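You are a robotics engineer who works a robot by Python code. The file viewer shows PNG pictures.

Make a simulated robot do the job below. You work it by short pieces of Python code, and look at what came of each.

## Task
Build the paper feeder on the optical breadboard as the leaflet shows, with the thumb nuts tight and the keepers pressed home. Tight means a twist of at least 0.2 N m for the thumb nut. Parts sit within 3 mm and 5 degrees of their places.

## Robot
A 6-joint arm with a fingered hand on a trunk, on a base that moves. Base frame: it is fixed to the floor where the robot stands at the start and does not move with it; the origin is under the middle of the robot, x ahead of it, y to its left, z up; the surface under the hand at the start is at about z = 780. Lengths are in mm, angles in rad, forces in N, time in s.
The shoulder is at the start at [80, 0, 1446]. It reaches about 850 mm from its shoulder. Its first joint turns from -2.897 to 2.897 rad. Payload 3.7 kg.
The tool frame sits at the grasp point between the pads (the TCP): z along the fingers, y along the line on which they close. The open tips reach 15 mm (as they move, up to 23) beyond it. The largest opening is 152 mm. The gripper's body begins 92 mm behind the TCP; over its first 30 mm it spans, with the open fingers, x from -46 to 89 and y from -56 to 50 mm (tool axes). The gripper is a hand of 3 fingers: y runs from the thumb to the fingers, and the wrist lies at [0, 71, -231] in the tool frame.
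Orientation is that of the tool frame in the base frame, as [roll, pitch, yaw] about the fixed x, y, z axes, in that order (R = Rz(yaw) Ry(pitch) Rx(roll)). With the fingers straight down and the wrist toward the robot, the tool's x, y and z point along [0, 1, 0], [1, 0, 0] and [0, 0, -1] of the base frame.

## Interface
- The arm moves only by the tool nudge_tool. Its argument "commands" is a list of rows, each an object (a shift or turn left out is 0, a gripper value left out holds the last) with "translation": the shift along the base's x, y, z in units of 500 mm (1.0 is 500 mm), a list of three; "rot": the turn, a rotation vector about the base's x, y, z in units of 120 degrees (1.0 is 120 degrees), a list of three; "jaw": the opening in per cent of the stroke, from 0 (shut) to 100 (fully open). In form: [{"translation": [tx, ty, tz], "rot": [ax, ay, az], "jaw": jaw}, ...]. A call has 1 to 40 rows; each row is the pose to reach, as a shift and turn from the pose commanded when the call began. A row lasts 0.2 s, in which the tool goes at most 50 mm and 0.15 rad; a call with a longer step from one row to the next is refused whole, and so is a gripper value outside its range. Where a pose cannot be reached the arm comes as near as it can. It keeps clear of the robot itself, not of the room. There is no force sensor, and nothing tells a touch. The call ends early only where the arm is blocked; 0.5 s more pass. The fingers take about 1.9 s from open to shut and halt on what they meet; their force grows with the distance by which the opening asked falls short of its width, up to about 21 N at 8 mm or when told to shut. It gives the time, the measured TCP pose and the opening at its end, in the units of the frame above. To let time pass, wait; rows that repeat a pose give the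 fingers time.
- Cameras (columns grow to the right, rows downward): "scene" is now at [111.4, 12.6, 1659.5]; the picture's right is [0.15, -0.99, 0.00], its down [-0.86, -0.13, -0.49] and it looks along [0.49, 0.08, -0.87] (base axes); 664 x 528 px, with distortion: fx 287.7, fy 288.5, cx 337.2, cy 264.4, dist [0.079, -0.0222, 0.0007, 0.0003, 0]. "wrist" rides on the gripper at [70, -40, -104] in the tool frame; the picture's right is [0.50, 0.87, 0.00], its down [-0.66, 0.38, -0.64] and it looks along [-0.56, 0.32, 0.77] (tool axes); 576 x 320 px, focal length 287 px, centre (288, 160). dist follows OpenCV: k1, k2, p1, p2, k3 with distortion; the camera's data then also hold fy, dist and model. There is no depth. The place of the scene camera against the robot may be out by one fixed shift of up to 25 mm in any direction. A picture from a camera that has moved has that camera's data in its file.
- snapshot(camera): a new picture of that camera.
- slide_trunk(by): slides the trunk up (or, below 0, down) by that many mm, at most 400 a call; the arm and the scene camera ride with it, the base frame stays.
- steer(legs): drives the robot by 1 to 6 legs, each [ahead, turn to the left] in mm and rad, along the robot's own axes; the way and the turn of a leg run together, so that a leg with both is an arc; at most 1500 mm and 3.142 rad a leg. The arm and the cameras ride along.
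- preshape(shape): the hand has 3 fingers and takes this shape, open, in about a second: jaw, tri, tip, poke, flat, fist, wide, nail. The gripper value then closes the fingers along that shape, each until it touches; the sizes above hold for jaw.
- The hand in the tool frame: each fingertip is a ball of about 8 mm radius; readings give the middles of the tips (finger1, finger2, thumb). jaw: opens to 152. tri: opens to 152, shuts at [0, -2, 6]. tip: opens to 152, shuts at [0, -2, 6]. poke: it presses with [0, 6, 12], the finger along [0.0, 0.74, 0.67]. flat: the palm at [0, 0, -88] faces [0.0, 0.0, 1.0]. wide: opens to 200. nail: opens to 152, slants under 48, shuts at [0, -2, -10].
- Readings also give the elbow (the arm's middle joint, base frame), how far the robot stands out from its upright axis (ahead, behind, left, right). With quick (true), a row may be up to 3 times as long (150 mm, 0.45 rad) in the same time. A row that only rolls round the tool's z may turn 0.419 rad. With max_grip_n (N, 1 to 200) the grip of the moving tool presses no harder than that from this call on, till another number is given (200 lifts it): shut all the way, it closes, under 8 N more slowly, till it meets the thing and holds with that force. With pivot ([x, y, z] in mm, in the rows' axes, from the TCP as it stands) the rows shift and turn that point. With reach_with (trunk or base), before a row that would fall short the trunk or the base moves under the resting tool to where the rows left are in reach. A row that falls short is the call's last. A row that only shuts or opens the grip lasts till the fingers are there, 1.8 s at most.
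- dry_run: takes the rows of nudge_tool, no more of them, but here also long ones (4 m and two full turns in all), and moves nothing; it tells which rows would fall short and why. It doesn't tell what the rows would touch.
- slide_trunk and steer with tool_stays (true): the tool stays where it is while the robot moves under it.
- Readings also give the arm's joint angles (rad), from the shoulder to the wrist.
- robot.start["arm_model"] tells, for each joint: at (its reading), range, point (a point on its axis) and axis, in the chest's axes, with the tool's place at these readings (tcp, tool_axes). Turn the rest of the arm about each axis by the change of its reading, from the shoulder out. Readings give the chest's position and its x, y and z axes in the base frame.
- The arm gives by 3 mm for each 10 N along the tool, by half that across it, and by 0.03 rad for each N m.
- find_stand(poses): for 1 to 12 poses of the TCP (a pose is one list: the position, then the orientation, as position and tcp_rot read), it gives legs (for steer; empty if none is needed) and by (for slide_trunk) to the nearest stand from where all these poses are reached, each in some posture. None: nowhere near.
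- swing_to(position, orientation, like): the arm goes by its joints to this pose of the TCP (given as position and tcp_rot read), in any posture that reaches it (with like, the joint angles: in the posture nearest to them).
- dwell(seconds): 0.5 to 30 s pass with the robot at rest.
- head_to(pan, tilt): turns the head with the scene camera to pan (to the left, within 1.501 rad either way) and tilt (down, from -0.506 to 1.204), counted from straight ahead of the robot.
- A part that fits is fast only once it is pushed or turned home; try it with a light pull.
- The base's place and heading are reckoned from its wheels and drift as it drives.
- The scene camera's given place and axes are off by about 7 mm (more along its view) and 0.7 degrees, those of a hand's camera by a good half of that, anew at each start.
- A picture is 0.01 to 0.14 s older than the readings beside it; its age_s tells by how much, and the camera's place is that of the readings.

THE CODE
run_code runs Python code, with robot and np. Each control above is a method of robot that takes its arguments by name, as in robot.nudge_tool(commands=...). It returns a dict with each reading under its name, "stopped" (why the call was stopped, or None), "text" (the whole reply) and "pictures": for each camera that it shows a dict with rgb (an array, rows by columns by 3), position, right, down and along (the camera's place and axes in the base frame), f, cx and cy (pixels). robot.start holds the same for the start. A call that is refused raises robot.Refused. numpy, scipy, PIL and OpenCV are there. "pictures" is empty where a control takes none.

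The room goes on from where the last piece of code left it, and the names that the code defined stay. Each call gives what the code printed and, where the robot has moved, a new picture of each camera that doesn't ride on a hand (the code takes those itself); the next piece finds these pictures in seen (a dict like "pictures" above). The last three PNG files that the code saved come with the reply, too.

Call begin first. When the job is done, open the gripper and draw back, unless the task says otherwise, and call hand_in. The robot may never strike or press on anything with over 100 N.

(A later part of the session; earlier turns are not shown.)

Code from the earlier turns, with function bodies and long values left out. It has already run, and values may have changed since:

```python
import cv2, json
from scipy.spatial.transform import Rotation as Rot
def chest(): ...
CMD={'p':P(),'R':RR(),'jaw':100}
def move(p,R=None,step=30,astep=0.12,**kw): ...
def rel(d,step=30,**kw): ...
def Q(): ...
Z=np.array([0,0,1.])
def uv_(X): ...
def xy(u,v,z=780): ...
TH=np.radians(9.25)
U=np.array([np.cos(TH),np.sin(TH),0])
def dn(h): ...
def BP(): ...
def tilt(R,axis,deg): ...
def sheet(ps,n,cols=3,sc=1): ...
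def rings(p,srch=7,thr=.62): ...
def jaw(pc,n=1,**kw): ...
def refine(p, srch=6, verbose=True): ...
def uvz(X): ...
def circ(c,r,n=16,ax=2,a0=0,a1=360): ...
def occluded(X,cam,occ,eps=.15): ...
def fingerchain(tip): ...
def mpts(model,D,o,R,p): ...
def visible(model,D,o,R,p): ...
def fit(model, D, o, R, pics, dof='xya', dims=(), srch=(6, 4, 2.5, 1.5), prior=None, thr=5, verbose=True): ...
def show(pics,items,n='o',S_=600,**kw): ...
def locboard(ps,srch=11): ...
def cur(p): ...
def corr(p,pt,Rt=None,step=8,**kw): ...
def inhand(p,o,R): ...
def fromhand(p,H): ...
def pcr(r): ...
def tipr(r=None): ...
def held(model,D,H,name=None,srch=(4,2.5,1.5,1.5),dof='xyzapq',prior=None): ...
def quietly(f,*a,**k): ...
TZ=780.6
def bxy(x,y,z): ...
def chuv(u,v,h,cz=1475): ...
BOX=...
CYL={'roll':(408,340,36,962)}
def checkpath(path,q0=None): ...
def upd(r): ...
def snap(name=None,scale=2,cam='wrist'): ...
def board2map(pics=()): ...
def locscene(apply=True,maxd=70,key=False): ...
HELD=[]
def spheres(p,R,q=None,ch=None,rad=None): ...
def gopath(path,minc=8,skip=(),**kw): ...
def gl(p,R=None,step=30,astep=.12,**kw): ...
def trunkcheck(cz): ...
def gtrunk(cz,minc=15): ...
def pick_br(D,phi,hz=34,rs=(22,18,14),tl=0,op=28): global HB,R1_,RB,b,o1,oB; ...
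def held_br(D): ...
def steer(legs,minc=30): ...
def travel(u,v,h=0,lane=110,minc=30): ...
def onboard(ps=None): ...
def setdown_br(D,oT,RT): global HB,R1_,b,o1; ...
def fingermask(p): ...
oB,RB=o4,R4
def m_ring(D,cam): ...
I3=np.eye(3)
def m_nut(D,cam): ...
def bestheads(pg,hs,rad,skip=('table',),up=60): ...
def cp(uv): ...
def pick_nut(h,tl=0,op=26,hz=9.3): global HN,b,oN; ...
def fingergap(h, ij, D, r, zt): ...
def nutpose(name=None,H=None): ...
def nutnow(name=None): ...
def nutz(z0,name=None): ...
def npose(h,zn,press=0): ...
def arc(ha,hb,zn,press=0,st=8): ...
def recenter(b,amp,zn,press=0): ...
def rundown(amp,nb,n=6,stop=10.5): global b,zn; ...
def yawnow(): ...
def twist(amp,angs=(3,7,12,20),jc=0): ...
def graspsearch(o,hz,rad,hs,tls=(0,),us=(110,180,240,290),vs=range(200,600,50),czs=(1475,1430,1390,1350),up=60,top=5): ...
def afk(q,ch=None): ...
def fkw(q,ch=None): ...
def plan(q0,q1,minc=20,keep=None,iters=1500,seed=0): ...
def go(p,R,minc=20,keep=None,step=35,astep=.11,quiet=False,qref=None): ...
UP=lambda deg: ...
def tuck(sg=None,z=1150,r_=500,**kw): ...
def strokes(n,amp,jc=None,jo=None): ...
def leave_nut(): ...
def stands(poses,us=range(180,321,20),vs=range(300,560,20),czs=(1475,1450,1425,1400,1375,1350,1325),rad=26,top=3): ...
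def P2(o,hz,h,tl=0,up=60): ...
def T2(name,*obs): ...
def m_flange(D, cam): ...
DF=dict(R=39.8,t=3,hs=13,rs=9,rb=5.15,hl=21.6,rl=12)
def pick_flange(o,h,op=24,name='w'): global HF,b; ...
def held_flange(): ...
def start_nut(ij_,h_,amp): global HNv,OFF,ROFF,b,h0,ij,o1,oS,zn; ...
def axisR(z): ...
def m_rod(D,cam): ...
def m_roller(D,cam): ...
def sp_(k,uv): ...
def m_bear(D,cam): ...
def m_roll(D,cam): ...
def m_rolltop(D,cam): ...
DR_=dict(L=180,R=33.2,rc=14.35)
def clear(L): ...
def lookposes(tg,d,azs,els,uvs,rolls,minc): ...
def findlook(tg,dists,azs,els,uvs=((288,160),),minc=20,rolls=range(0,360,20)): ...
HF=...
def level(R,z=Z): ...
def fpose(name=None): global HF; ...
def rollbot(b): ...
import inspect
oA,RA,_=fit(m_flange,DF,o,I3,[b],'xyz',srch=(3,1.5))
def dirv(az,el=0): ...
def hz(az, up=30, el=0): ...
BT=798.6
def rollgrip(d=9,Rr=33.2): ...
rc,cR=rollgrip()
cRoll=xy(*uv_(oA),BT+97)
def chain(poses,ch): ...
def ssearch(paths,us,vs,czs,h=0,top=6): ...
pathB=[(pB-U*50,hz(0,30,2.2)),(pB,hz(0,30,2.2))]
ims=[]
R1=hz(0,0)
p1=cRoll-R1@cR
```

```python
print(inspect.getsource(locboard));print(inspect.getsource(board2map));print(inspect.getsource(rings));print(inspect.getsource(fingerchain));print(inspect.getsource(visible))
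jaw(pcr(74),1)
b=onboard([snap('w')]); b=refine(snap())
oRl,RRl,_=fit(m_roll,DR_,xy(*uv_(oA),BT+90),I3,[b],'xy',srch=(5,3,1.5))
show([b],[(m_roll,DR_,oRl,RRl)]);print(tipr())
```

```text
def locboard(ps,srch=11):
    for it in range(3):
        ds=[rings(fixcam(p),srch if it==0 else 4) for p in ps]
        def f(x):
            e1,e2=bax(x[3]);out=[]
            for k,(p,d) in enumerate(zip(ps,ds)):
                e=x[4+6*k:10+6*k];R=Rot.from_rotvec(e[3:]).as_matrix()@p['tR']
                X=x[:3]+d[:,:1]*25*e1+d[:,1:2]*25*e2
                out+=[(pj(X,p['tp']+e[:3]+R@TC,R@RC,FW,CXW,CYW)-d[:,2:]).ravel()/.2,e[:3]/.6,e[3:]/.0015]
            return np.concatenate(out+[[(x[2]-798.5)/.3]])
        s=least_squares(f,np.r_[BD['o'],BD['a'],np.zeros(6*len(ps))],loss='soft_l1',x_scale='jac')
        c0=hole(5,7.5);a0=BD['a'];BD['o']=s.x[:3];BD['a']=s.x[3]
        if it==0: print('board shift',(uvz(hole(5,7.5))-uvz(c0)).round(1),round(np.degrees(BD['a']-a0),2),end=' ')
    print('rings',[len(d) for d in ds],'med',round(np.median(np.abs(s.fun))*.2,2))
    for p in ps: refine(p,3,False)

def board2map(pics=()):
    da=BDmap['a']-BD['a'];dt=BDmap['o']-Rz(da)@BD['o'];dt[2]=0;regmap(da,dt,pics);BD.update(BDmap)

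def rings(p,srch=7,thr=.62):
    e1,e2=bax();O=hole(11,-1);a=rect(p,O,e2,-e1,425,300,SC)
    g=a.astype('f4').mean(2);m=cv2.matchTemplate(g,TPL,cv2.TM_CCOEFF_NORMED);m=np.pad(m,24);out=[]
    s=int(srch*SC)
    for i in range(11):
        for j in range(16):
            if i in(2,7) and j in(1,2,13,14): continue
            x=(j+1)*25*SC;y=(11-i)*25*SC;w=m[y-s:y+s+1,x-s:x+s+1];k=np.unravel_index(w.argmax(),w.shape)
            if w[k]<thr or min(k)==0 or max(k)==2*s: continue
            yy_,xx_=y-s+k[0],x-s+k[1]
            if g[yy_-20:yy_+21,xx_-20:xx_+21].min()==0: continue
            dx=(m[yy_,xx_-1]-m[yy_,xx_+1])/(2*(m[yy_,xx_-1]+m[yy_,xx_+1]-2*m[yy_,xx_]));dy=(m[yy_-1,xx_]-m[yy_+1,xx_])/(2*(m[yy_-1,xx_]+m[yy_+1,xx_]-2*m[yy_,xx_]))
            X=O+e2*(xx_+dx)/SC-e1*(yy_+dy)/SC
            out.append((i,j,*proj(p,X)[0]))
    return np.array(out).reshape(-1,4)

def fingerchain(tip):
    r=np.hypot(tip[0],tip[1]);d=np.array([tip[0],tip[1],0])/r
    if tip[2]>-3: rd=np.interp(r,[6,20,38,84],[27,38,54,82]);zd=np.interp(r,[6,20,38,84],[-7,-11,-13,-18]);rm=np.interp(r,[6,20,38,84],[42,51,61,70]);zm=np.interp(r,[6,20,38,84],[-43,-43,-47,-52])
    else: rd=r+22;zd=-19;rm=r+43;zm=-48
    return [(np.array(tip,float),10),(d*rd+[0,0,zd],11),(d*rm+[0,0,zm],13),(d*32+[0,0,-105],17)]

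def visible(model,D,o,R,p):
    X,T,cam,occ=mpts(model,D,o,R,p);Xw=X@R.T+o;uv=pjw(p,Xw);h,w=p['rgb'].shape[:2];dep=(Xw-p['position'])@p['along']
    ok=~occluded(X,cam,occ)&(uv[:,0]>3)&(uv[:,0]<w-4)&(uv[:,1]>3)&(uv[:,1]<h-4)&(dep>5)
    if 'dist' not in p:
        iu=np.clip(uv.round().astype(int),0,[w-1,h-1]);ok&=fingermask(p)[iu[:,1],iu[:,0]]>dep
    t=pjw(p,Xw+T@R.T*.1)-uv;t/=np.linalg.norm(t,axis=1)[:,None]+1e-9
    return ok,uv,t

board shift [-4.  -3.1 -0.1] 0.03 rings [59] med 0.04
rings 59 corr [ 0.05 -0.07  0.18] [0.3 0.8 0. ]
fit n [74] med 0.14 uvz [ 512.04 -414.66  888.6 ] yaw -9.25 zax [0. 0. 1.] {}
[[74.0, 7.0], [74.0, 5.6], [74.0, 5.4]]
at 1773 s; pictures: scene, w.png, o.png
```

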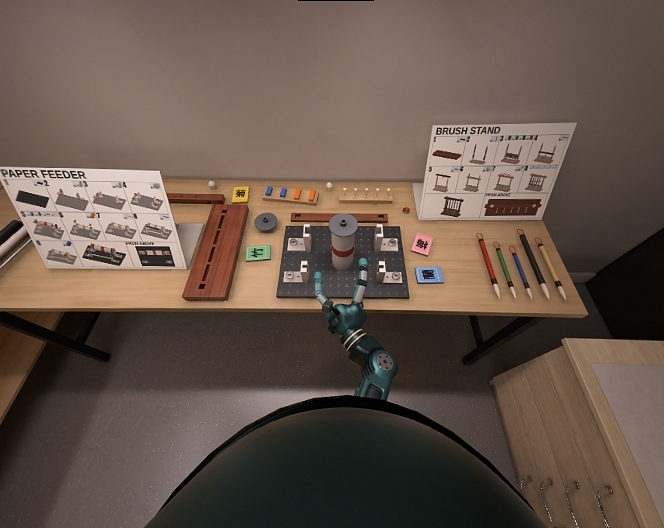

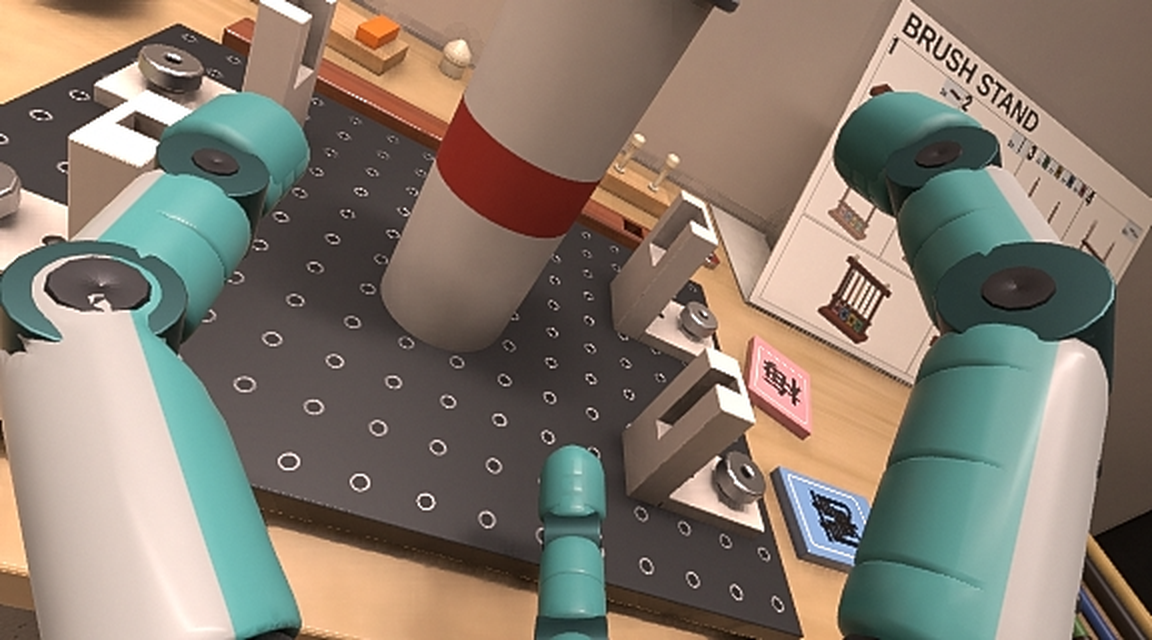

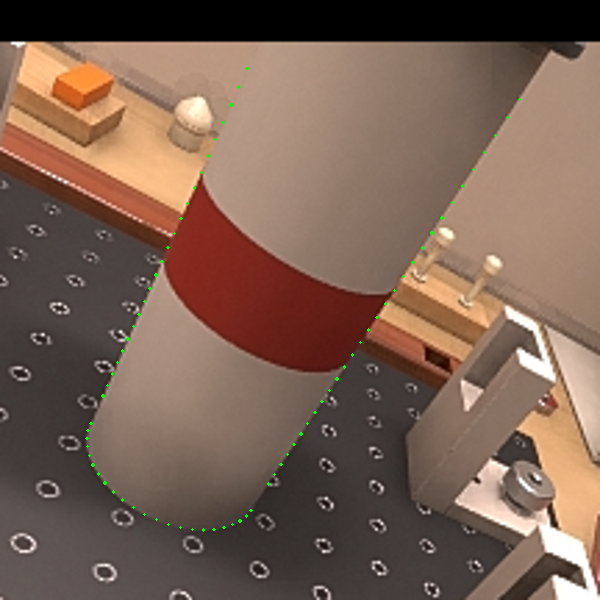

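```python
def m_roll2(D,cam):
    E,oc=m_roll(D,cam);return E+[circ((0,0,s*D['bw']),D['R'],48) for s in(1,-1)],oc
DR2=dict(DR_,bw=13.5,rc=12.7)
oRl,RRl,DR2=fit(m_roll2,DR2,oRl,I3,[b],'xy',dims=('bw','R'),srch=(5,3,1.5))
cRoll=xy(511.4,-414.6,BT+97);p1=cRoll-R1@cR
del CYL['roll']
gl(p1-U*60,R1,15); move(p1-U*10,R1,10,quiet=True)
b=refine(snap());oRl,RRl,_=fit(m_roll2,DR2,oRl,I3,[b],'xy',srch=(3,1.5))
p1=np.r_[oRl[:2],BT+97]-R1@cR;corr(b,p1,R1,5)
for r_ in(64,58,55,52,50,48):
    jaw(pcr(r_),2);print(r_,tipr())
b=refine(snap('w'));oRl,RRl,_=fit(m_roll2,DR2,oRl,I3,[b],'xypq',srch=(3,1.5));print(inhand(b,oRl,RRl)[0])
```

```text
fit n [120] med 0.06 uvz [ 511.5  -414.62  888.6 ] yaw -9.25 zax [0. 0. 1.] {'bw': 14.88, 'R': 33.01}
t1775 uvz [ 455.  -426.1  896. ] h -89.7 w 130.7 m 0.94 cz 1370  
rings 24 corr [-0.96 -0.48  0.48] [-0.1  1.1  0.2]
fit n [121] med 0.11 uvz [ 511.58 -414.64  888.6 ] yaw -9.25 zax [0. 0. 1.] {}
t1777 uvz [ 515.2 -427.6  894. ] h -90.2 w 130.7 m 0.77 cz 1370  
64 [[63.7, 6.4], [63.5, 5.4], [65.0, 6.2]]
58 [[58.2, 6.6], [58.0, 6.0], [58.5, 6.1]]
55 [[53.7, 6.0], [55.1, 6.4], [55.1, 5.9]]
52 [[53.6, 6.6], [54.1, 6.3], [53.1, 7.0]]
50 [[46.0, 5.9], [46.4, 4.4], [53.1, 5.1]]
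48 [[46.0, 5.9], [45.1, 5.5], [51.9, 5.9]]
rings 17 corr [ 0.01 -0.01  0.44] [-1.2 -0.2 -1.1]
fit n [97] med 0.13 uvz [ 509.14 -413.21  888.6 ] yaw -9.25 zax [ 0.002 -0.     1.   ] {}
[ -5.792 -14.399  -4.96 ]
at 1784 s; pictures: scene, w.png
```

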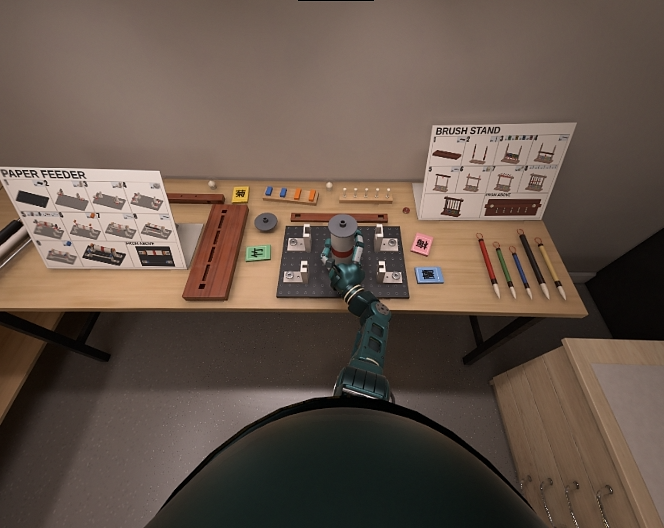

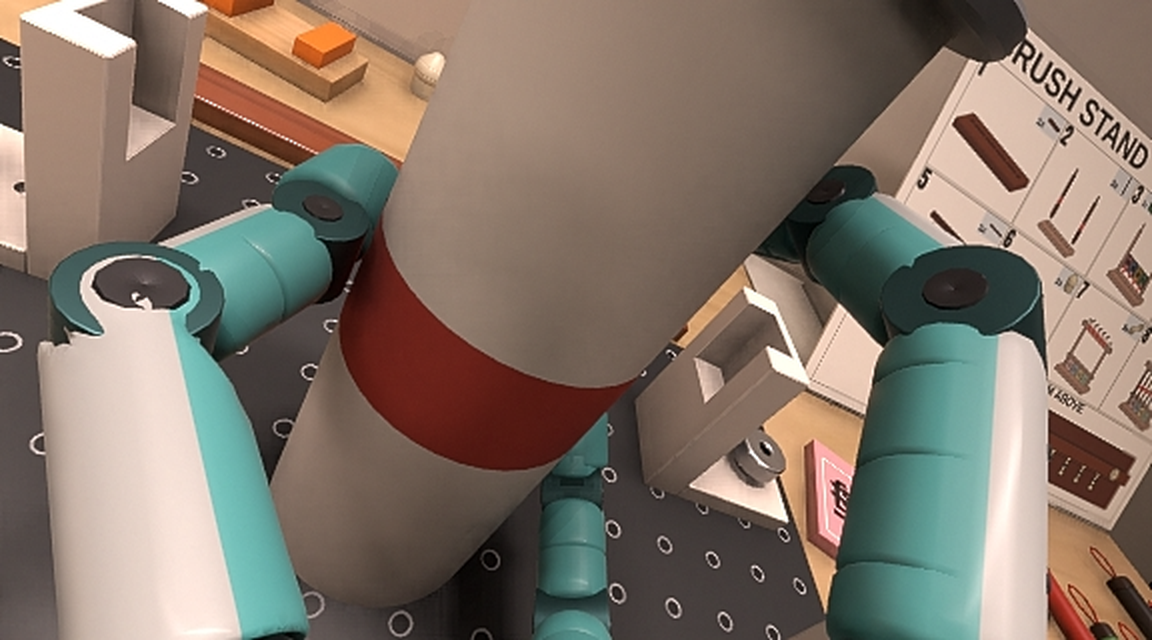

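```python
HR=inhand(b,oRl,RRl)
rel([0,0,8],3,quiet=True)
b,oRl,RRl,HR=held(m_roll2,DR2,HR,dof='xyzpq',srch=(6,3,1.5));print(HR[0],HR[1][:,2],tipr(),cur(b)[0]-CMD['p'])
rel([0,0,25],6,quiet=True)
b,oRl,RRl,HR=held(m_roll2,DR2,HR,'w',dof='xyzpq',srch=(4,3,1.5));print(HR[0],HR[1][:,2],tipr(),cur(b)[0]-CMD['p'])
```

```text
rings 11 corr [ 0.75 -0.4   0.83] [-1.   0.1 -0.8]
fit n [107] med 0.1 uvz [ 509.88 -412.92  896.33] yaw -9.24 zax [-0.011  0.001  1.   ] {}
[ -6.336 -14.397  -4.906] [ 1.     0.003 -0.014] [[46.0, 5.9], [46.7, 5.4], [51.9, 5.9]] [-0.348  0.431 -0.89 ]
rings 14 corr [-1.    0.73  0.97] [-0.5  1.1 -0.7]
fit n [104] med 0.1 uvz [ 510.16 -414.16  921.11] yaw -9.23 zax [-0.002  0.002  1.   ] {}
[ -6.398 -14.39   -4.875] [ 1.     0.003 -0.006] [[45.1, 6.6], [46.7, 5.4], [51.6, 7.2]] [ 0.104 -0.739 -1.058]
at 1786 s; pictures: scene, w.png
```

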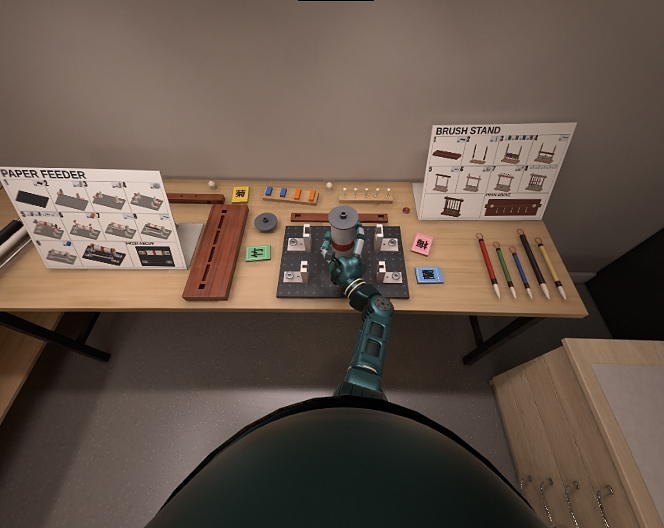

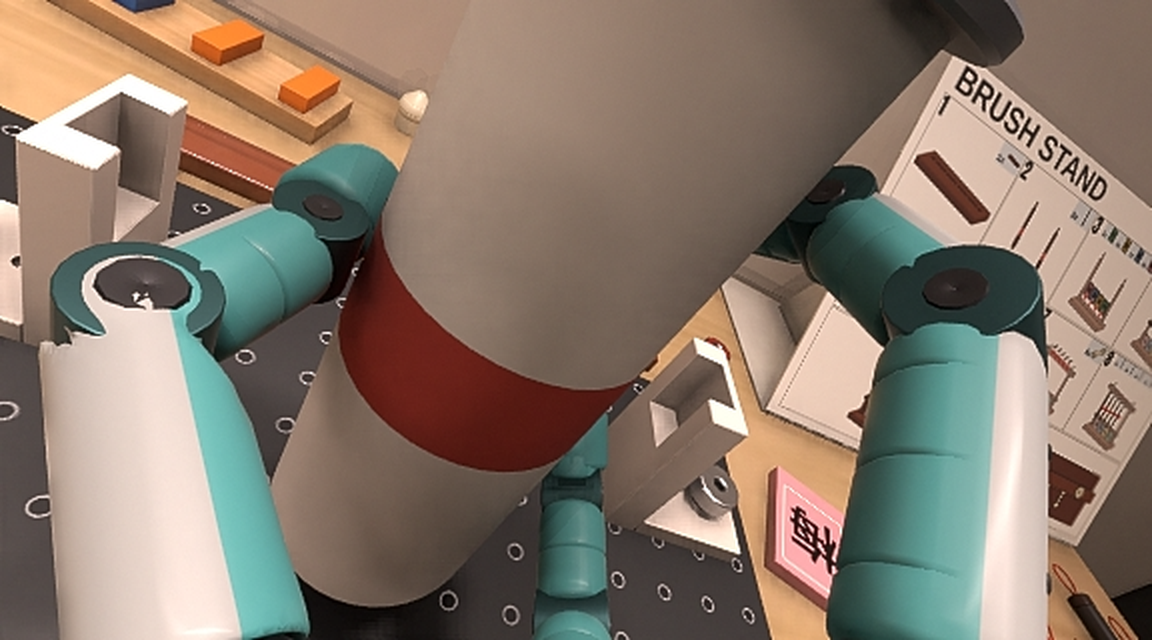

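```python
def held_roll(H,both=False):
    HELD[:]=[(H[0]+H[1]@[0,0,z],34) for z in(-70,-35,0,35,70)]+[(H[0]+H[1]@np.array([34*np.cos(a),34*np.sin(a),s*92]),7) for a in np.arange(8)*np.pi/4 for s in((1,-1) if both else(1,))]+[(H[0]+H[1]@[0,0,s*108],14) for s in((1,-1) if both else(1,))]
held_roll(HR)
cF=xy(462,-415,BT+36.1)
path=[];p0_,R0_=CMD['p'],CMD['R']
for t in np.linspace(0,1,30)[1:]:
    R_=hz(0,0,el=-87.7*t);c=oRl*(1-t)+(cF+Z*40)*t+Z*25*np.sin(np.pi*t);path.append((c-R_@HR[0],R_))
c=chain(path,chest());print(c[0],np.array(c[1])[::4].round(2));print(checkpath(path)[:2])
r=gopath(path)
b,oRl,RRl,HR=held(m_roll2,DR2,HR,'w',dof='xyzpqa',srch=(4,3,1.5));print(HR[0],HR[1][:,2],tipr(),cur(b)[0]-CMD['p'])
```

```text
0.3373659083355156 [[ 0.26  0.17  0.    1.15  1.7  -0.97 -0.24]
 [ 0.26  0.13  0.    1.4   1.35 -0.98  0.26]
 [ 0.25  0.15  0.    1.54  1.09 -1.1   0.67]
 [ 0.24  0.22  0.    1.59  0.93 -1.27  0.96]
 [ 0.22  0.31  0.    1.56  0.83 -1.44  1.17]
 [ 0.2   0.42  0.    1.44  0.77 -1.57  1.31]
 [ 0.19  0.54  0.    1.23  0.73 -1.65  1.39]
 [ 0.17  0.7   0.    0.88  0.7  -1.66  1.42]]
({'table': 38, 'board': 19, 'wR': 55, 'nL': 47, 'nR': 45}, 0.0)
t1793 uvz [ 467.6 -428.2  867.8] h -90.0 w 81.4 m 0.35 cz 1370  
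rings 14 corr [-0.95 -0.85 -0.34] [-0.2 -0.8 -0.8]
fit n [112] med 0.09 uvz [ 460.37 -414.66  872.07] yaw -73.47 zax [0.987 0.157 0.047] {}
[ -6.023 -14.277  -4.808] [ 1.     0.003 -0.008] [[46.1, 5.1], [46.7, 5.4], [52.3, 5.8]] [-2.065  0.132 -2.63 ]
at 1793 s; pictures: scene, w.png
```

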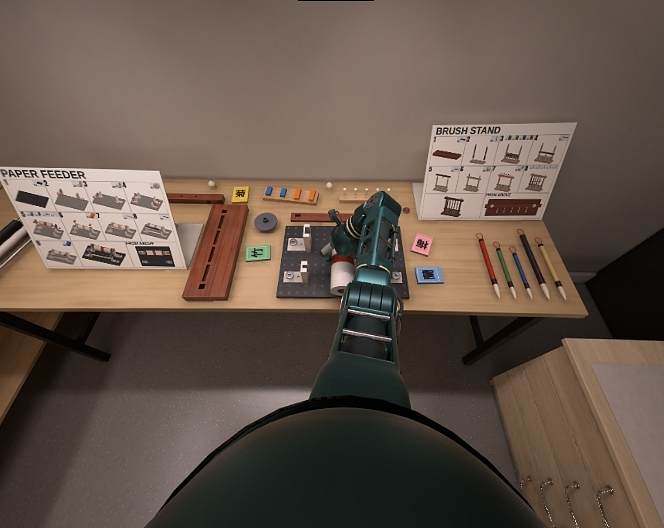

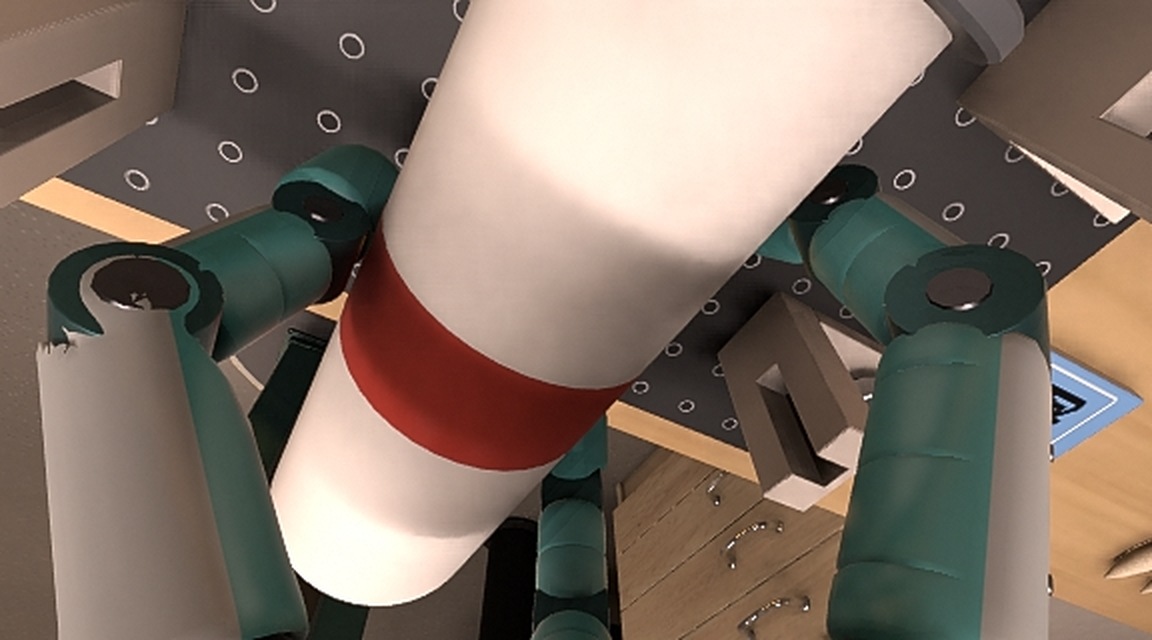

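```python
b0=b
corr_=lambda tgt:move(CMD['p']+tgt-oRl,None,5,quiet=True)
corr_(cF+Z*6)
b,oRl,RRl,HR=held(m_roll2,DR2,HR,dof='xyzpqa',srch=(3,1.5));print(HR[0],HR[1][:,2],cur(b)[0]-CMD['p'])
for h in(2,0,-1):
    move(CMD['p']+Z*(cF[2]+h-oRl[2]),None,2,quiet=True)
    b,oRl,RRl,HR=held(m_roll2,DR2,HR,'w',dof='xyzpqa',srch=(3,1.5));print(h,HR[0],HR[1][:,2],cur(b)[0]-CMD['p'])
sheet([cv2.resize(p['rgb'][0:80,420:540],None,fx=5,fy=5,interpolation=cv2.INTER_CUBIC) for p in(b0,b)],'z',cols=2)
```

```text
rings 17 corr [-0.82 -0.18  0.34] [0.4 0.2 1.5]
fit n [112] med 0.07 uvz [ 462.75 -415.77  842.2 ] yaw -73.45 zax [0.986 0.157 0.048] {}
[ -6.015 -14.275  -4.813] [ 1.     0.003 -0.008] [-1.195 -0.517 -1.075]
rings 18 corr [-0.96 -0.62 -0.8 ] [0.6 0.6 1.3]
fit n [112] med 0.09 uvz [ 462.34 -415.65  836.56] yaw -73.57 zax [0.987 0.157 0.048] {}
2 [ -6.014 -14.269  -4.812] [ 1.     0.003 -0.008] [-1.63  -0.464 -1.217]
rings 16 corr [-2.5  -1.33 -0.39] [-1.1  0.3  1.6]
fit n [110] med 0.08 uvz [ 462.62 -416.27  834.39] yaw -79.15 zax [0.987 0.159 0.035] {}
0 [ -6.01  -13.604  -4.313] [1.    0.002 0.006] [-1.378 -0.373 -1.038]
rings 18 corr [-2.56 -1.32 -0.37] [-0.4  0.2  1.2]
fit n [110] med 0.08 uvz [ 462.71 -416.29  834.22] yaw -79.92 zax [0.987 0.157 0.033] {}
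-1 [ -5.995 -13.484  -4.22 ] [1.    0.002 0.008] [-1.331 -0.259 -0.43 ]
at 1797 s; pictures: scene, w.png, z.png
```

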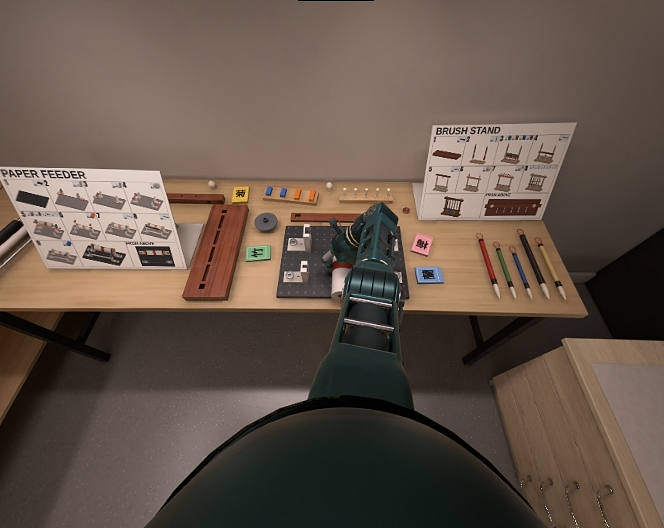

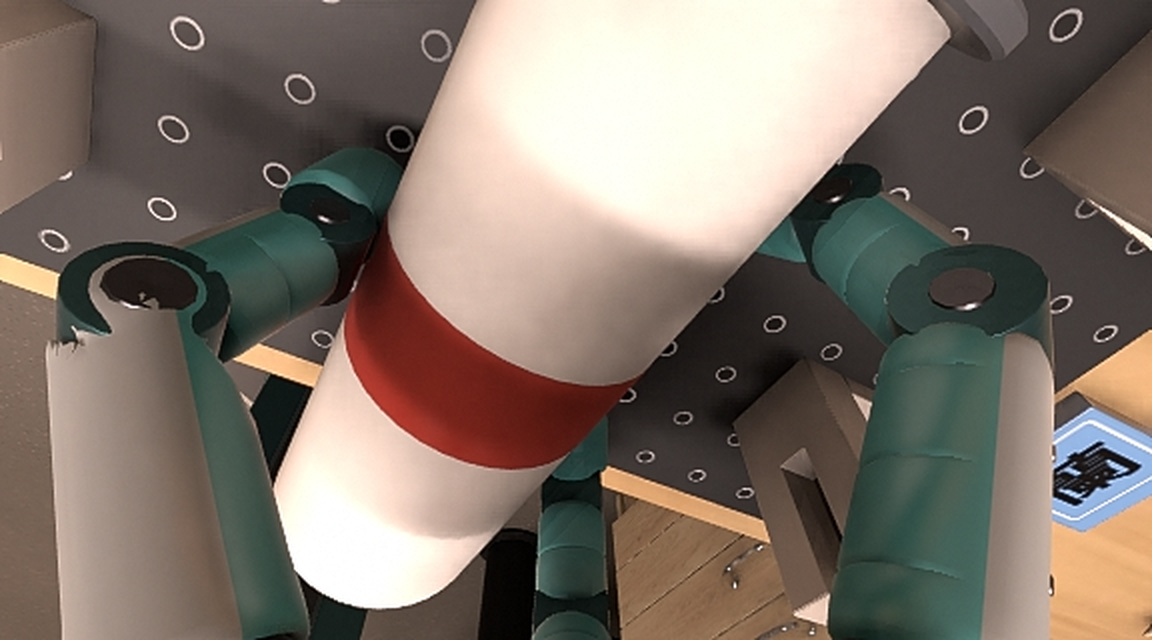

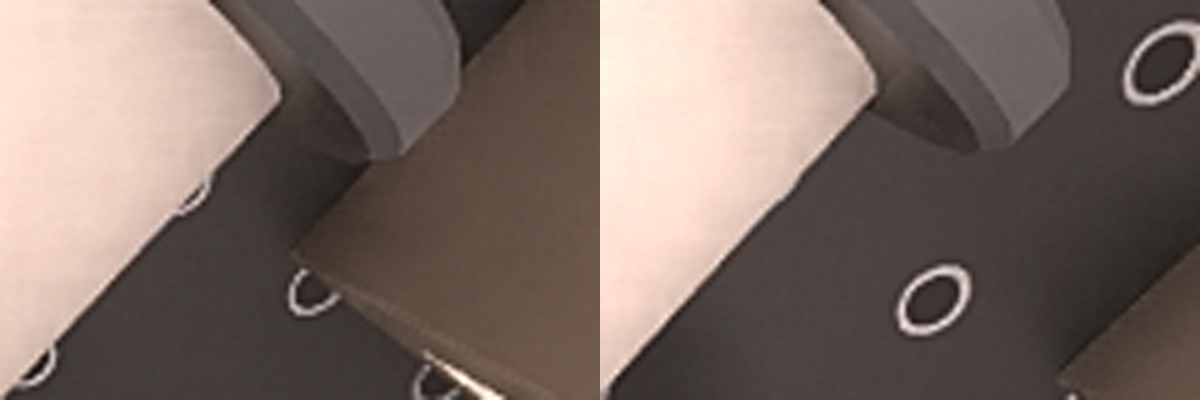

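```python
for r_ in(52,55,58,63,68):
    jaw(pcr(r_),2);b=refine(snap(),verbose=False);oRl,RRl,_=fit(m_roll2,DR2,oRl,RRl,[b],'xyzpqa',srch=(4,3,1.5));print(r_,tipr())
HELD.clear()
upd(robot.dwell(seconds=1.5));b=refine(snap(),verbose=False);oRl,RRl,_=fit(m_roll2,DR2,oRl,RRl,[b],'xyzpqa',srch=(4,3,1.5))
rel([0,0,70],12,quiet=True)
b=refine(snap('w'),verbose=False);oRl,RRl,_=fit(m_roll2,DR2,oRl,RRl,[b],'xyzpqa',srch=(4,3,1.5))
```

```text
fit n [110] med 0.09 uvz [ 462.74 -416.04  834.19] yaw -80.09 zax [0.987 0.155 0.032] {}
52 [[51.8, 6.2], [52.6, 5.2], [53.3, 5.5]]
fit n [111] med 0.09 uvz [ 462.74 -415.88  834.19] yaw -80.09 zax [0.988 0.154 0.032] {}
55 [[55.1, 6.0], [55.6, 6.4], [55.0, 5.8]]
fit n [112] med 0.09 uvz [ 462.77 -415.9   834.21] yaw -80.2 zax [0.988 0.154 0.032] {}
58 [[58.3, 6.2], [57.5, 5.7], [58.0, 5.4]]
fit n [112] med 0.09 uvz [ 462.77 -415.89  834.21] yaw -80.13 zax [0.988 0.154 0.032] {}
63 [[62.0, 5.4], [62.8, 5.7], [62.9, 5.4]]
fit n [114] med 0.09 uvz [ 462.77 -415.94  834.21] yaw -80.32 zax [0.988 0.153 0.032] {}
68 [[68.6, 5.8], [68.6, 5.6], [69.1, 6.2]]
fit n [114] med 0.1 uvz [ 462.78 -415.94  834.22] yaw -80.35 zax [0.988 0.153 0.032] {}
fit n [122] med 0.07 uvz [ 462.84 -415.97  834.25] yaw -80.4 zax [0.988 0.154 0.031] {}
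at 1805 s; pictures: scene, w.png
```

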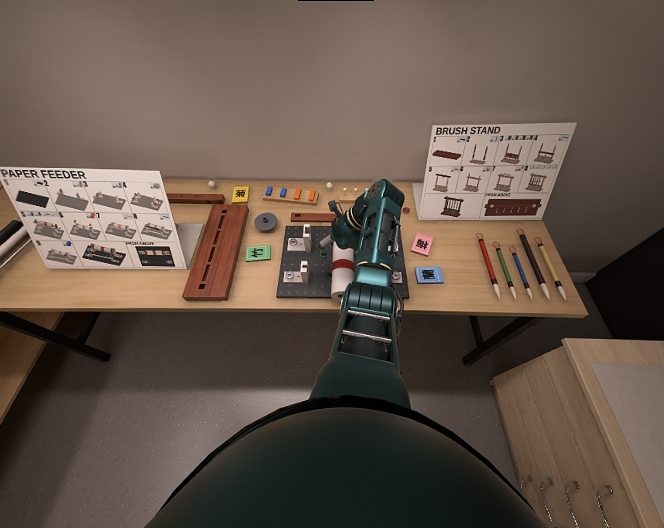

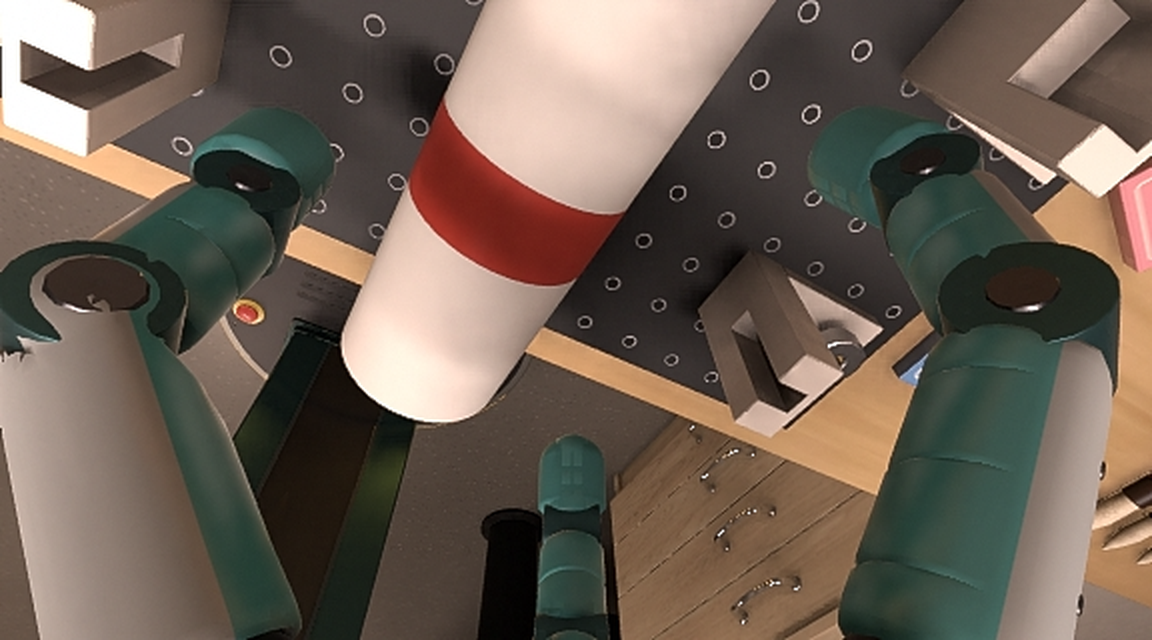

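```python
BOX['roll']=(372,572,-456,-376,879)
oF1=xy(678,-146,TZ+20.6);pg=oF1+Z*19
del CYL['F1']
for u in(130,160,190,220):
  for cz in(1440,1400,1370):
    ch=chuv(u,-412,0,cz);o_=[]
    for h in range(-180,180,15):
        c=chain([(pg+Z*70,dn(h)),(pg,dn(h))],ch)
        if c and c[0]>.15:
            cl=clear(spheres(pg,dn(h),c[1][-1],ch,24));cl.pop('table');k=min(cl,key=cl.get);o_.append((h,round(float(c[0]),2),k,cl[k]))
    print(u,cz,sorted(o_,key=lambda a:-a[1])[:4])
```

```text
130 1440 []
130 1400 [(-120, 0.55, 'plank', 27), (-180, 0.54, 'plank', 27), (165, 0.46, 'plank', 24), (-105, 0.44, 'plank', 24)]
130 1370 [(165, 0.72, 'plank', 24), (-105, 0.71, 'plank', 24), (150, 0.54, 'plank', 23), (-90, 0.52, 'plank', 23)]
160 1440 [(-180, 0.55, 'plank', 27), (-120, 0.53, 'plank', 27), (-105, 0.34, 'plank', 24), (-165, 0.27, 'board', 31)]
160 1400 [(-105, 0.75, 'plank', 24), (165, 0.73, 'plank', 24), (-90, 0.63, 'plank', 23), (150, 0.59, 'plank', 23)]
160 1370 [(-105, 0.66, 'plank', 24), (165, 0.64, 'plank', 24), (-90, 0.54, 'plank', 23), (150, 0.52, 'plank', 23)]
190 1440 [(-105, 0.74, 'plank', 24), (165, 0.68, 'plank', 24), (-180, 0.63, 'plank', 27), (-90, 0.57, 'plank', 23)]
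190 1400 [(-105, 0.71, 'plank', 24), (165, 0.66, 'plank', 24), (-90, 0.59, 'plank', 23), (-180, 0.56, 'plank', 27)]
190 1370 [(-105, 0.62, 'plank', 24), (165, 0.57, 'plank', 24), (-180, 0.51, 'plank', 27), (-90, 0.5, 'plank', 23)]
220 1440 [(-105, 0.74, 'plank', 24), (165, 0.72, 'plank', 24), (-90, 0.68, 'plank', 23), (-180, 0.65, 'plank', 27)]
220 1400 [(-105, 0.67, 'plank', 24), (165, 0.6, 'plank', 24), (-180, 0.58, 'plank', 27), (-90, 0.56, 'plank', 23)]
220 1370 [(-105, 0.59, 'plank', 24), (-180, 0.53, 'plank', 27), (165, 0.51, 'plank', 24), (-90, 0.47, 'plank', 23)]
at 1805 s; pictures: none, as the robot has not moved
```

```python
gl(CMD['p']+Z*70-U*30,None,20)
jaw(pcr(24))
go(bxy(430,60,1040),dn(-115),30)
r=steer([[275,0]]);locscene();print(uv_(BP()))
go(xy(560,-300,1010),dn(-115),30)
b=onboard([snap('w')])
pick_flange(oF1,-112)
```

```text
t1806 uvz [ 437.6 -429.3  969.6] h -90.1 w 116.2 m 0.01 cz 1371  
no ik -0.11
loc: inl 118 / 341 vspan -1014.0 16.0 shift [-8.5 -6.4] turn -0.19
[ 142.545 -415.65 ]
t1812 uvz [ 557.6 -300.4 1010.4] h -115.3 w 33.0 m 0.03 cz 1369  
board shift [-4.8 -3.5 -0. ] 0.02 rings [52] med 0.04
fit n [55] med 0.45 uvz [ 676.22 -143.03  801.2 ] yaw -9.25 zax [0. 0. 1.] {}
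fit n [39] med 0.44 uvz [ 675.91 -142.54  801.2 ] yaw -9.25 zax [0. 0. 1.] {}
d [ 0.6 -1.1 -8.4]
[[11.9, 2.9], [14.0, 2.9], [16.6, 3.7]]
fit n [76] med 0.19 uvz [ 676.71 -143.18  856.51] yaw -9.27 zax [0.01  0.032 0.999] {}
[-0.501 -0.965 17.587] [[11.9, 2.9], [13.8, 3.3], [16.6, 3.7]]
at 1821 s; pictures: scene, w.png, o.png
```

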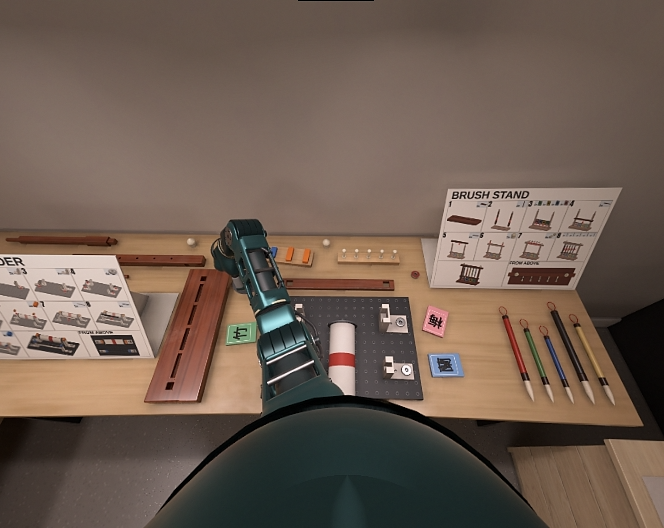

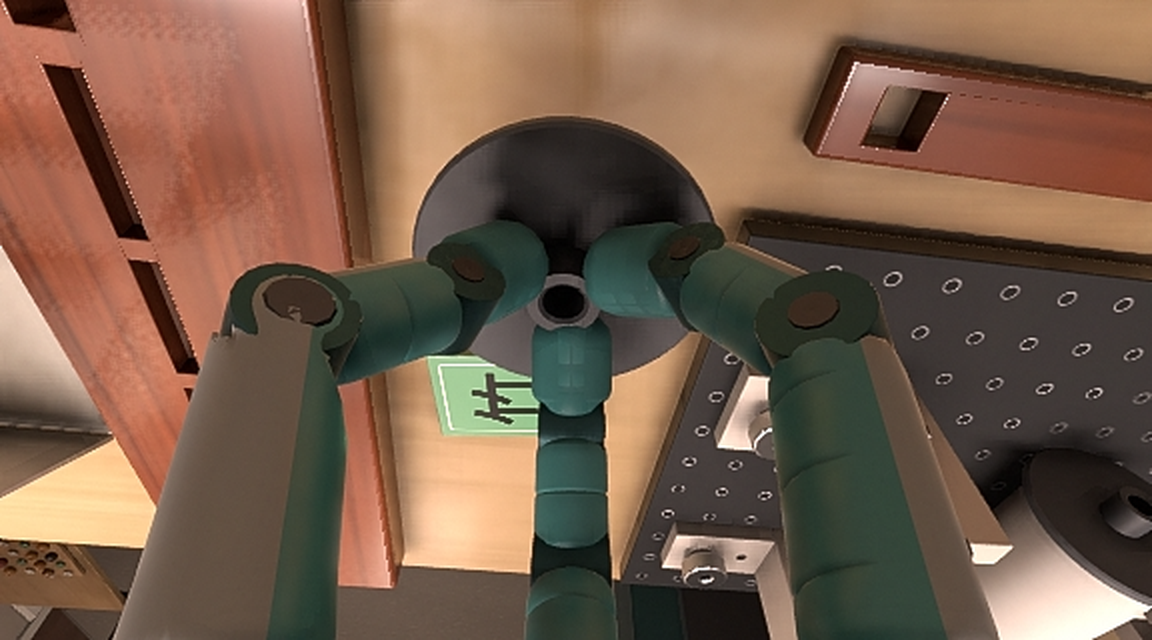

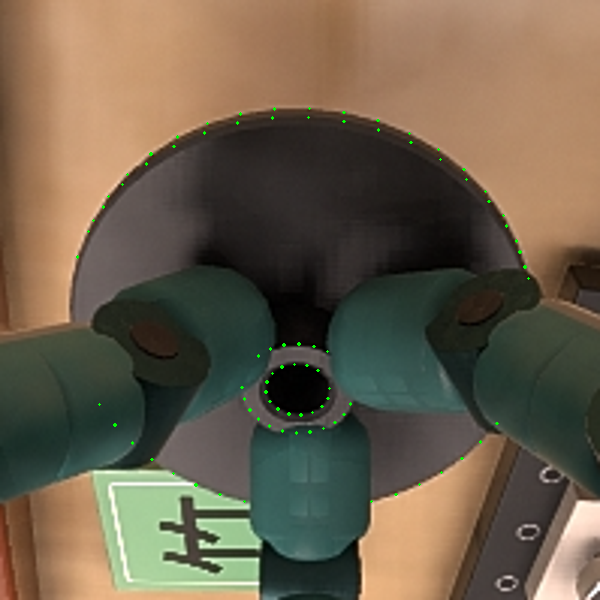

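```python
held_flange()
r=gl(CMD['p']+Z*110,None,20)
if r: r=go(xy(600,-330,990),dn(-120),30)
if r: r=steer([[-275,0]]);locscene();print(uv_(BP()))
axR=RRl[:,2].copy();mouth=oRl-axR*90
RB=hz(0,30,1.8)
if r: r=go(mouth-axR*(19+21+60)+Z*10,RB,25)
b=onboard([snap('w')])
oRl,RRl,_=fit(m_roll2,DR2,oRl,RRl,[b],'xyzpqa',srch=(4,3,1.5));show([b],[(m_roll2,DR2,oRl,RRl)])
```

```text
t1823 uvz [ 674.4 -145.8  984.3] h -112.2 w 22.4 m 0.45 cz 1369  
t1825 uvz [ 599.3 -330.1  992.2] h -119.9 w 21.8 m 0.1 cz 1369  
loc: inl 149 / 393 vspan -1020.0 508.0 shift [-0.9 -9.5] turn -0.38
[-131.634 -415.366]
t1832 uvz [ 272.1 -416.   838.9] h -91.2 w 21.9 m 0.78 cz 1371  
board shift [-5.1 -3.6 -0.2] -0.17 rings [4] med 0.03
fit n [128] med 0.11 uvz [ 462.49 -415.66  834.14] yaw -78.67 zax [0.987 0.159 0.035] {}
at 1832 s; pictures: scene, w.png, o.png
```

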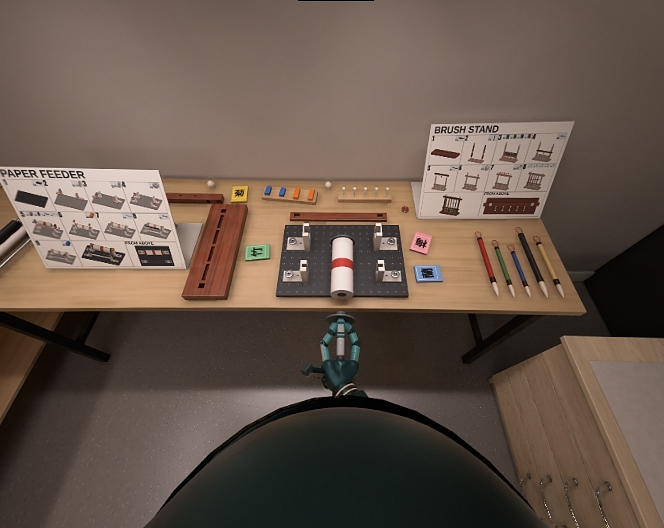

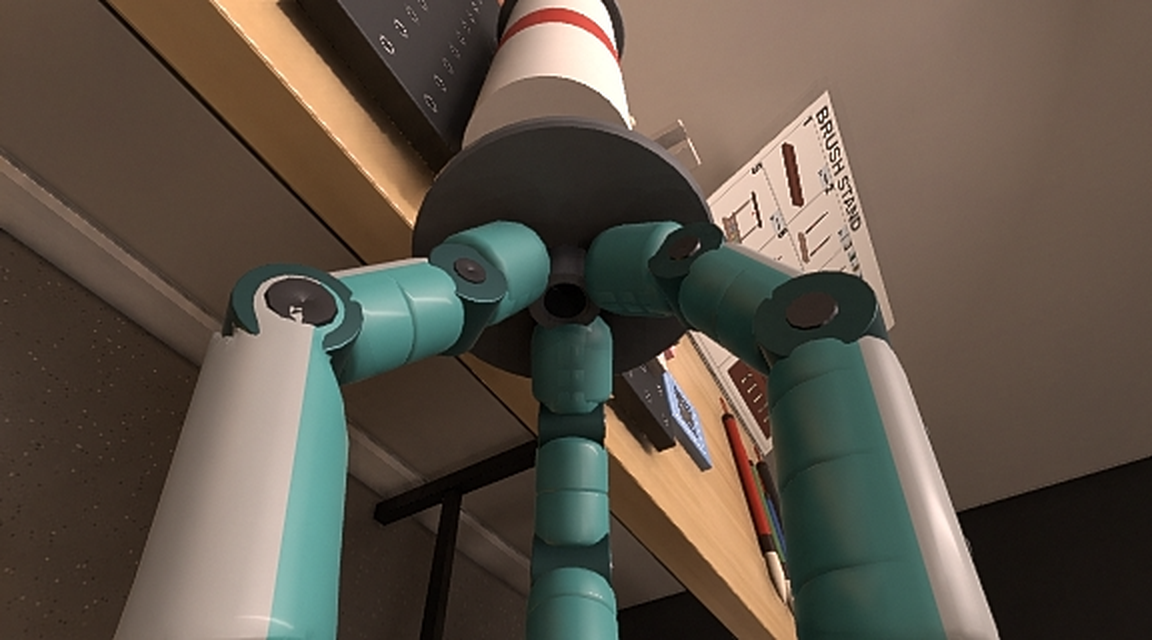

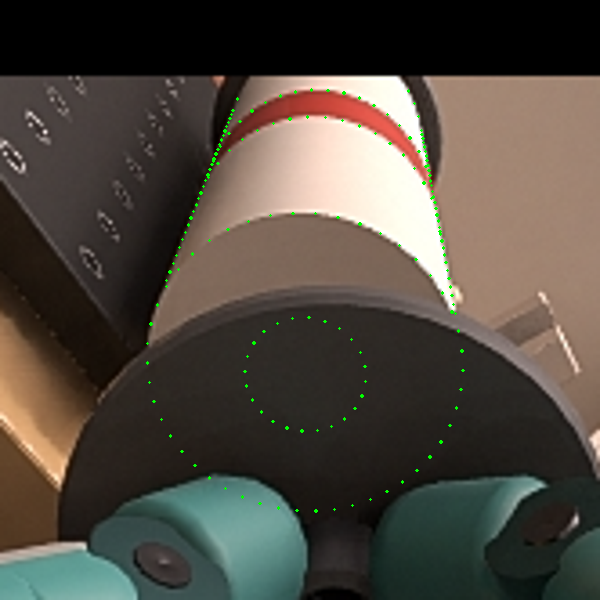

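```python
_vis0=visible;OCC=[]
def visible(model,D,o,R,p):
    ok,uv,t=_vis0(model,D,o,R,p)
    if OCC:
        Xw=mpts(model,D,o,R,p)[0]@R.T+o
        for oo,Ro,oc in OCC: ok&=~occluded((Xw-oo)@Ro,Ro.T@(p['position']-oo),oc)
    return ok,uv,t
def bothB(name=None,srch=(3,1.5)):
    global HF,oRl,RRl,oB,RB_,b
    b=snap(name);OCC.clear();oB,RB_,_=quietly(fit,m_flange,DF,*fromhand(b,HF),[b],'xyzpqa',srch=srch,prior=np.array([0,0,0,.05,.05,.05]));HF=inhand(b,oB,RB_)
    OCC.append((oB,RB_,[('cyl',(0,0,0),42,-1,5,2)]));oRl,RRl,_=quietly(fit,m_roll2,DR2,oRl,RRl,[b],'xyzpqa',srch=srch);OCC.clear()
    ax=RRl[:,2];F=np.c_[ax,np.cross(Z,ax),np.cross(ax,np.cross(Z,ax))];m=oRl-ax*90
    e=F.T@(oB-m);tip=F.T@(oB-RB_[:,2]*20.6-m);an=np.degrees(F.T@(-RB_[:,2]))[1:]
    print('disc',e.round(2),'tip',tip.round(2),'ang',an.round(2),'roll',uvz(oRl).round(1),'HF',HF[0].round(1),'lag',(F.T@(b['tp']-CMD['p'])).round(1));return e,tip,an
def aimB(gap,g=1,step=8):
    ax=RRl[:,2];dR=Rot.from_rotvec(g*np.cross(-RB_[:,2],ax)).as_matrix();tgt=oRl-ax*(90+gap);d=tgt-oB;d=ax*(ax@d)+g*(d-ax*(ax@d))
    return move(oB+d+dR@(CMD['p']-oB),dR@CMD['R'],step,quiet=True)
bothB();aimB(45);bothB();aimB(26,.8,5);bothB('w');show([b],[(m_roll2,DR2,oRl,RRl),(m_flange,DF,oB,RB_)])
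```

```text
disc [-77.08   2.73  10.47] tip [-56.49   2.23  10.04] ang [-1.39 -1.22] roll [ 462.4 -415.6  833.5] HF [-0.6 -1.  17.8] lag [-0.9 -1.3  0.6]
disc [-46.     0.19  -1.35] tip [-25.4    0.25  -1.44] ang [ 0.17 -0.24] roll [ 462.4 -415.3  833.5] HF [-0.8 -1.1 18. ] lag [-2.1 -1.  -0.7]
disc [-26.83   0.15  -1.25] tip [-6.23  0.17 -1.27] ang [ 0.08 -0.04] roll [ 463.9 -414.3  833.9] HF [-0.8 -1.  18.1] lag [-1.4  0.2 -1.3]
at 1835 s; pictures: scene, w.png, o.png
```

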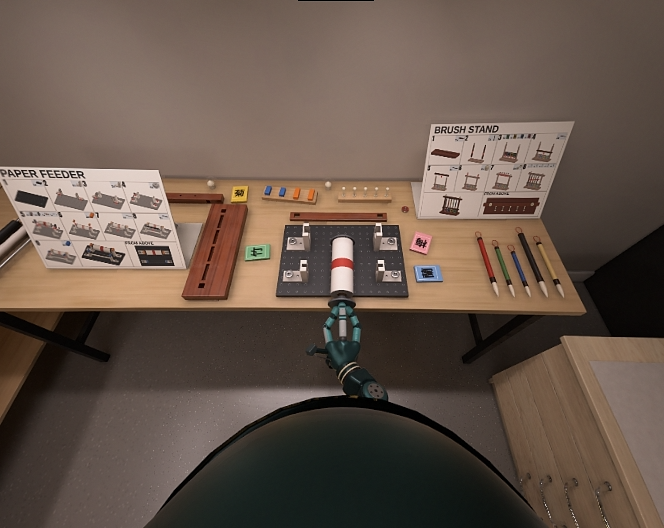

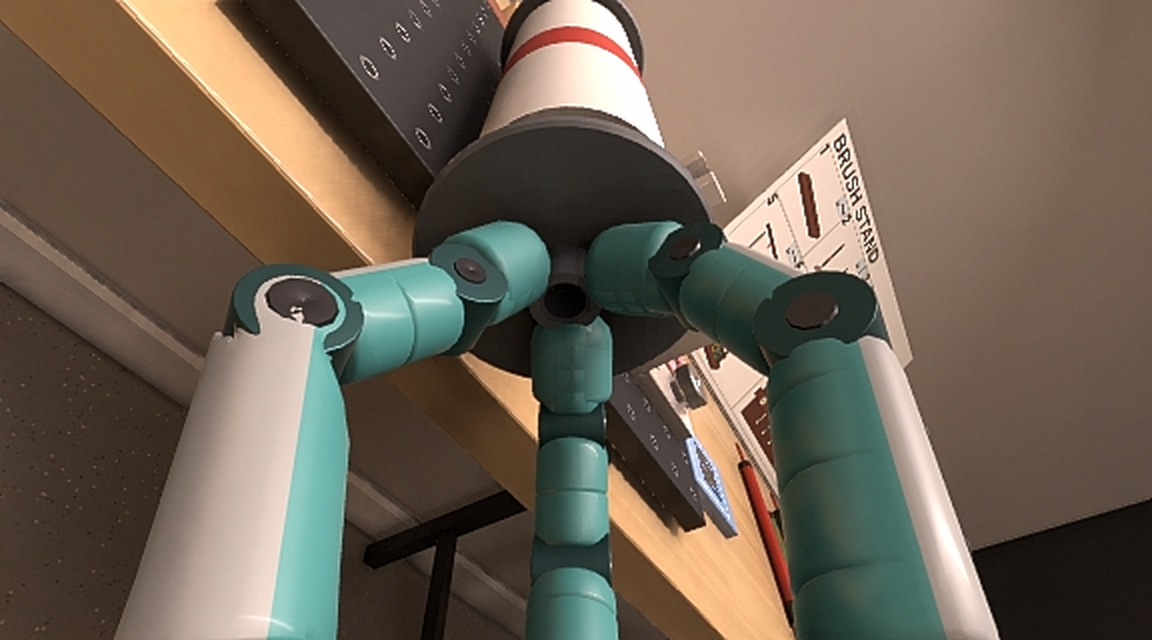

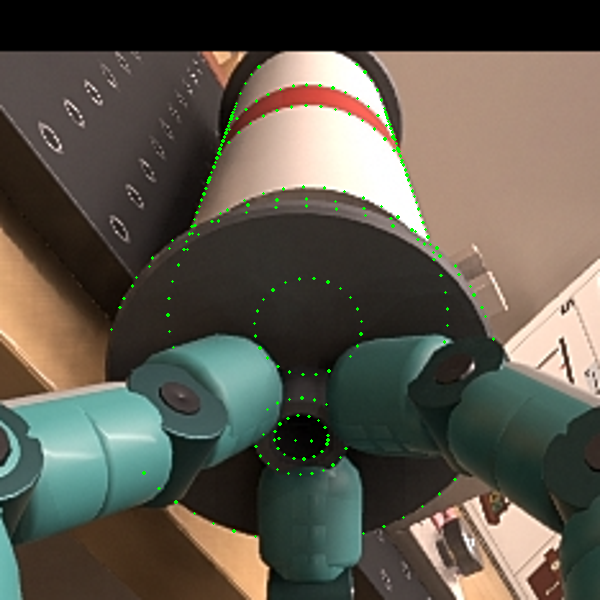

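```python
aimB(23,1,3);bothB();u0=uvz(oRl)[0]
for gap in(21,19,17,14,11):
    aimB(gap,.6 if gap>18 else .3,2);e,tip,an=bothB('w')
    if -e[0]>gap+1.8 or uvz(oRl)[0]>u0+2.5: print('stop');break
```

```text
disc [-34.81   6.64   5.77] tip [-14.23   5.96   6.17] ang [-1.89  1.12] roll [ 462.8 -415.   834.5] HF [ 7.6 -5.2  6.1] lag [-2.  -0.9  0.1]
disc [-48.37   5.02   2.59] tip [-27.78   4.51   2.55] ang [-1.43 -0.13] roll [ 489.7 -416.6  834.1] HF [ 7.5 -5.   6.7] lag [-3.1 -1.4 -0.8]
stop
at 1838 s; pictures: scene, w.png
```

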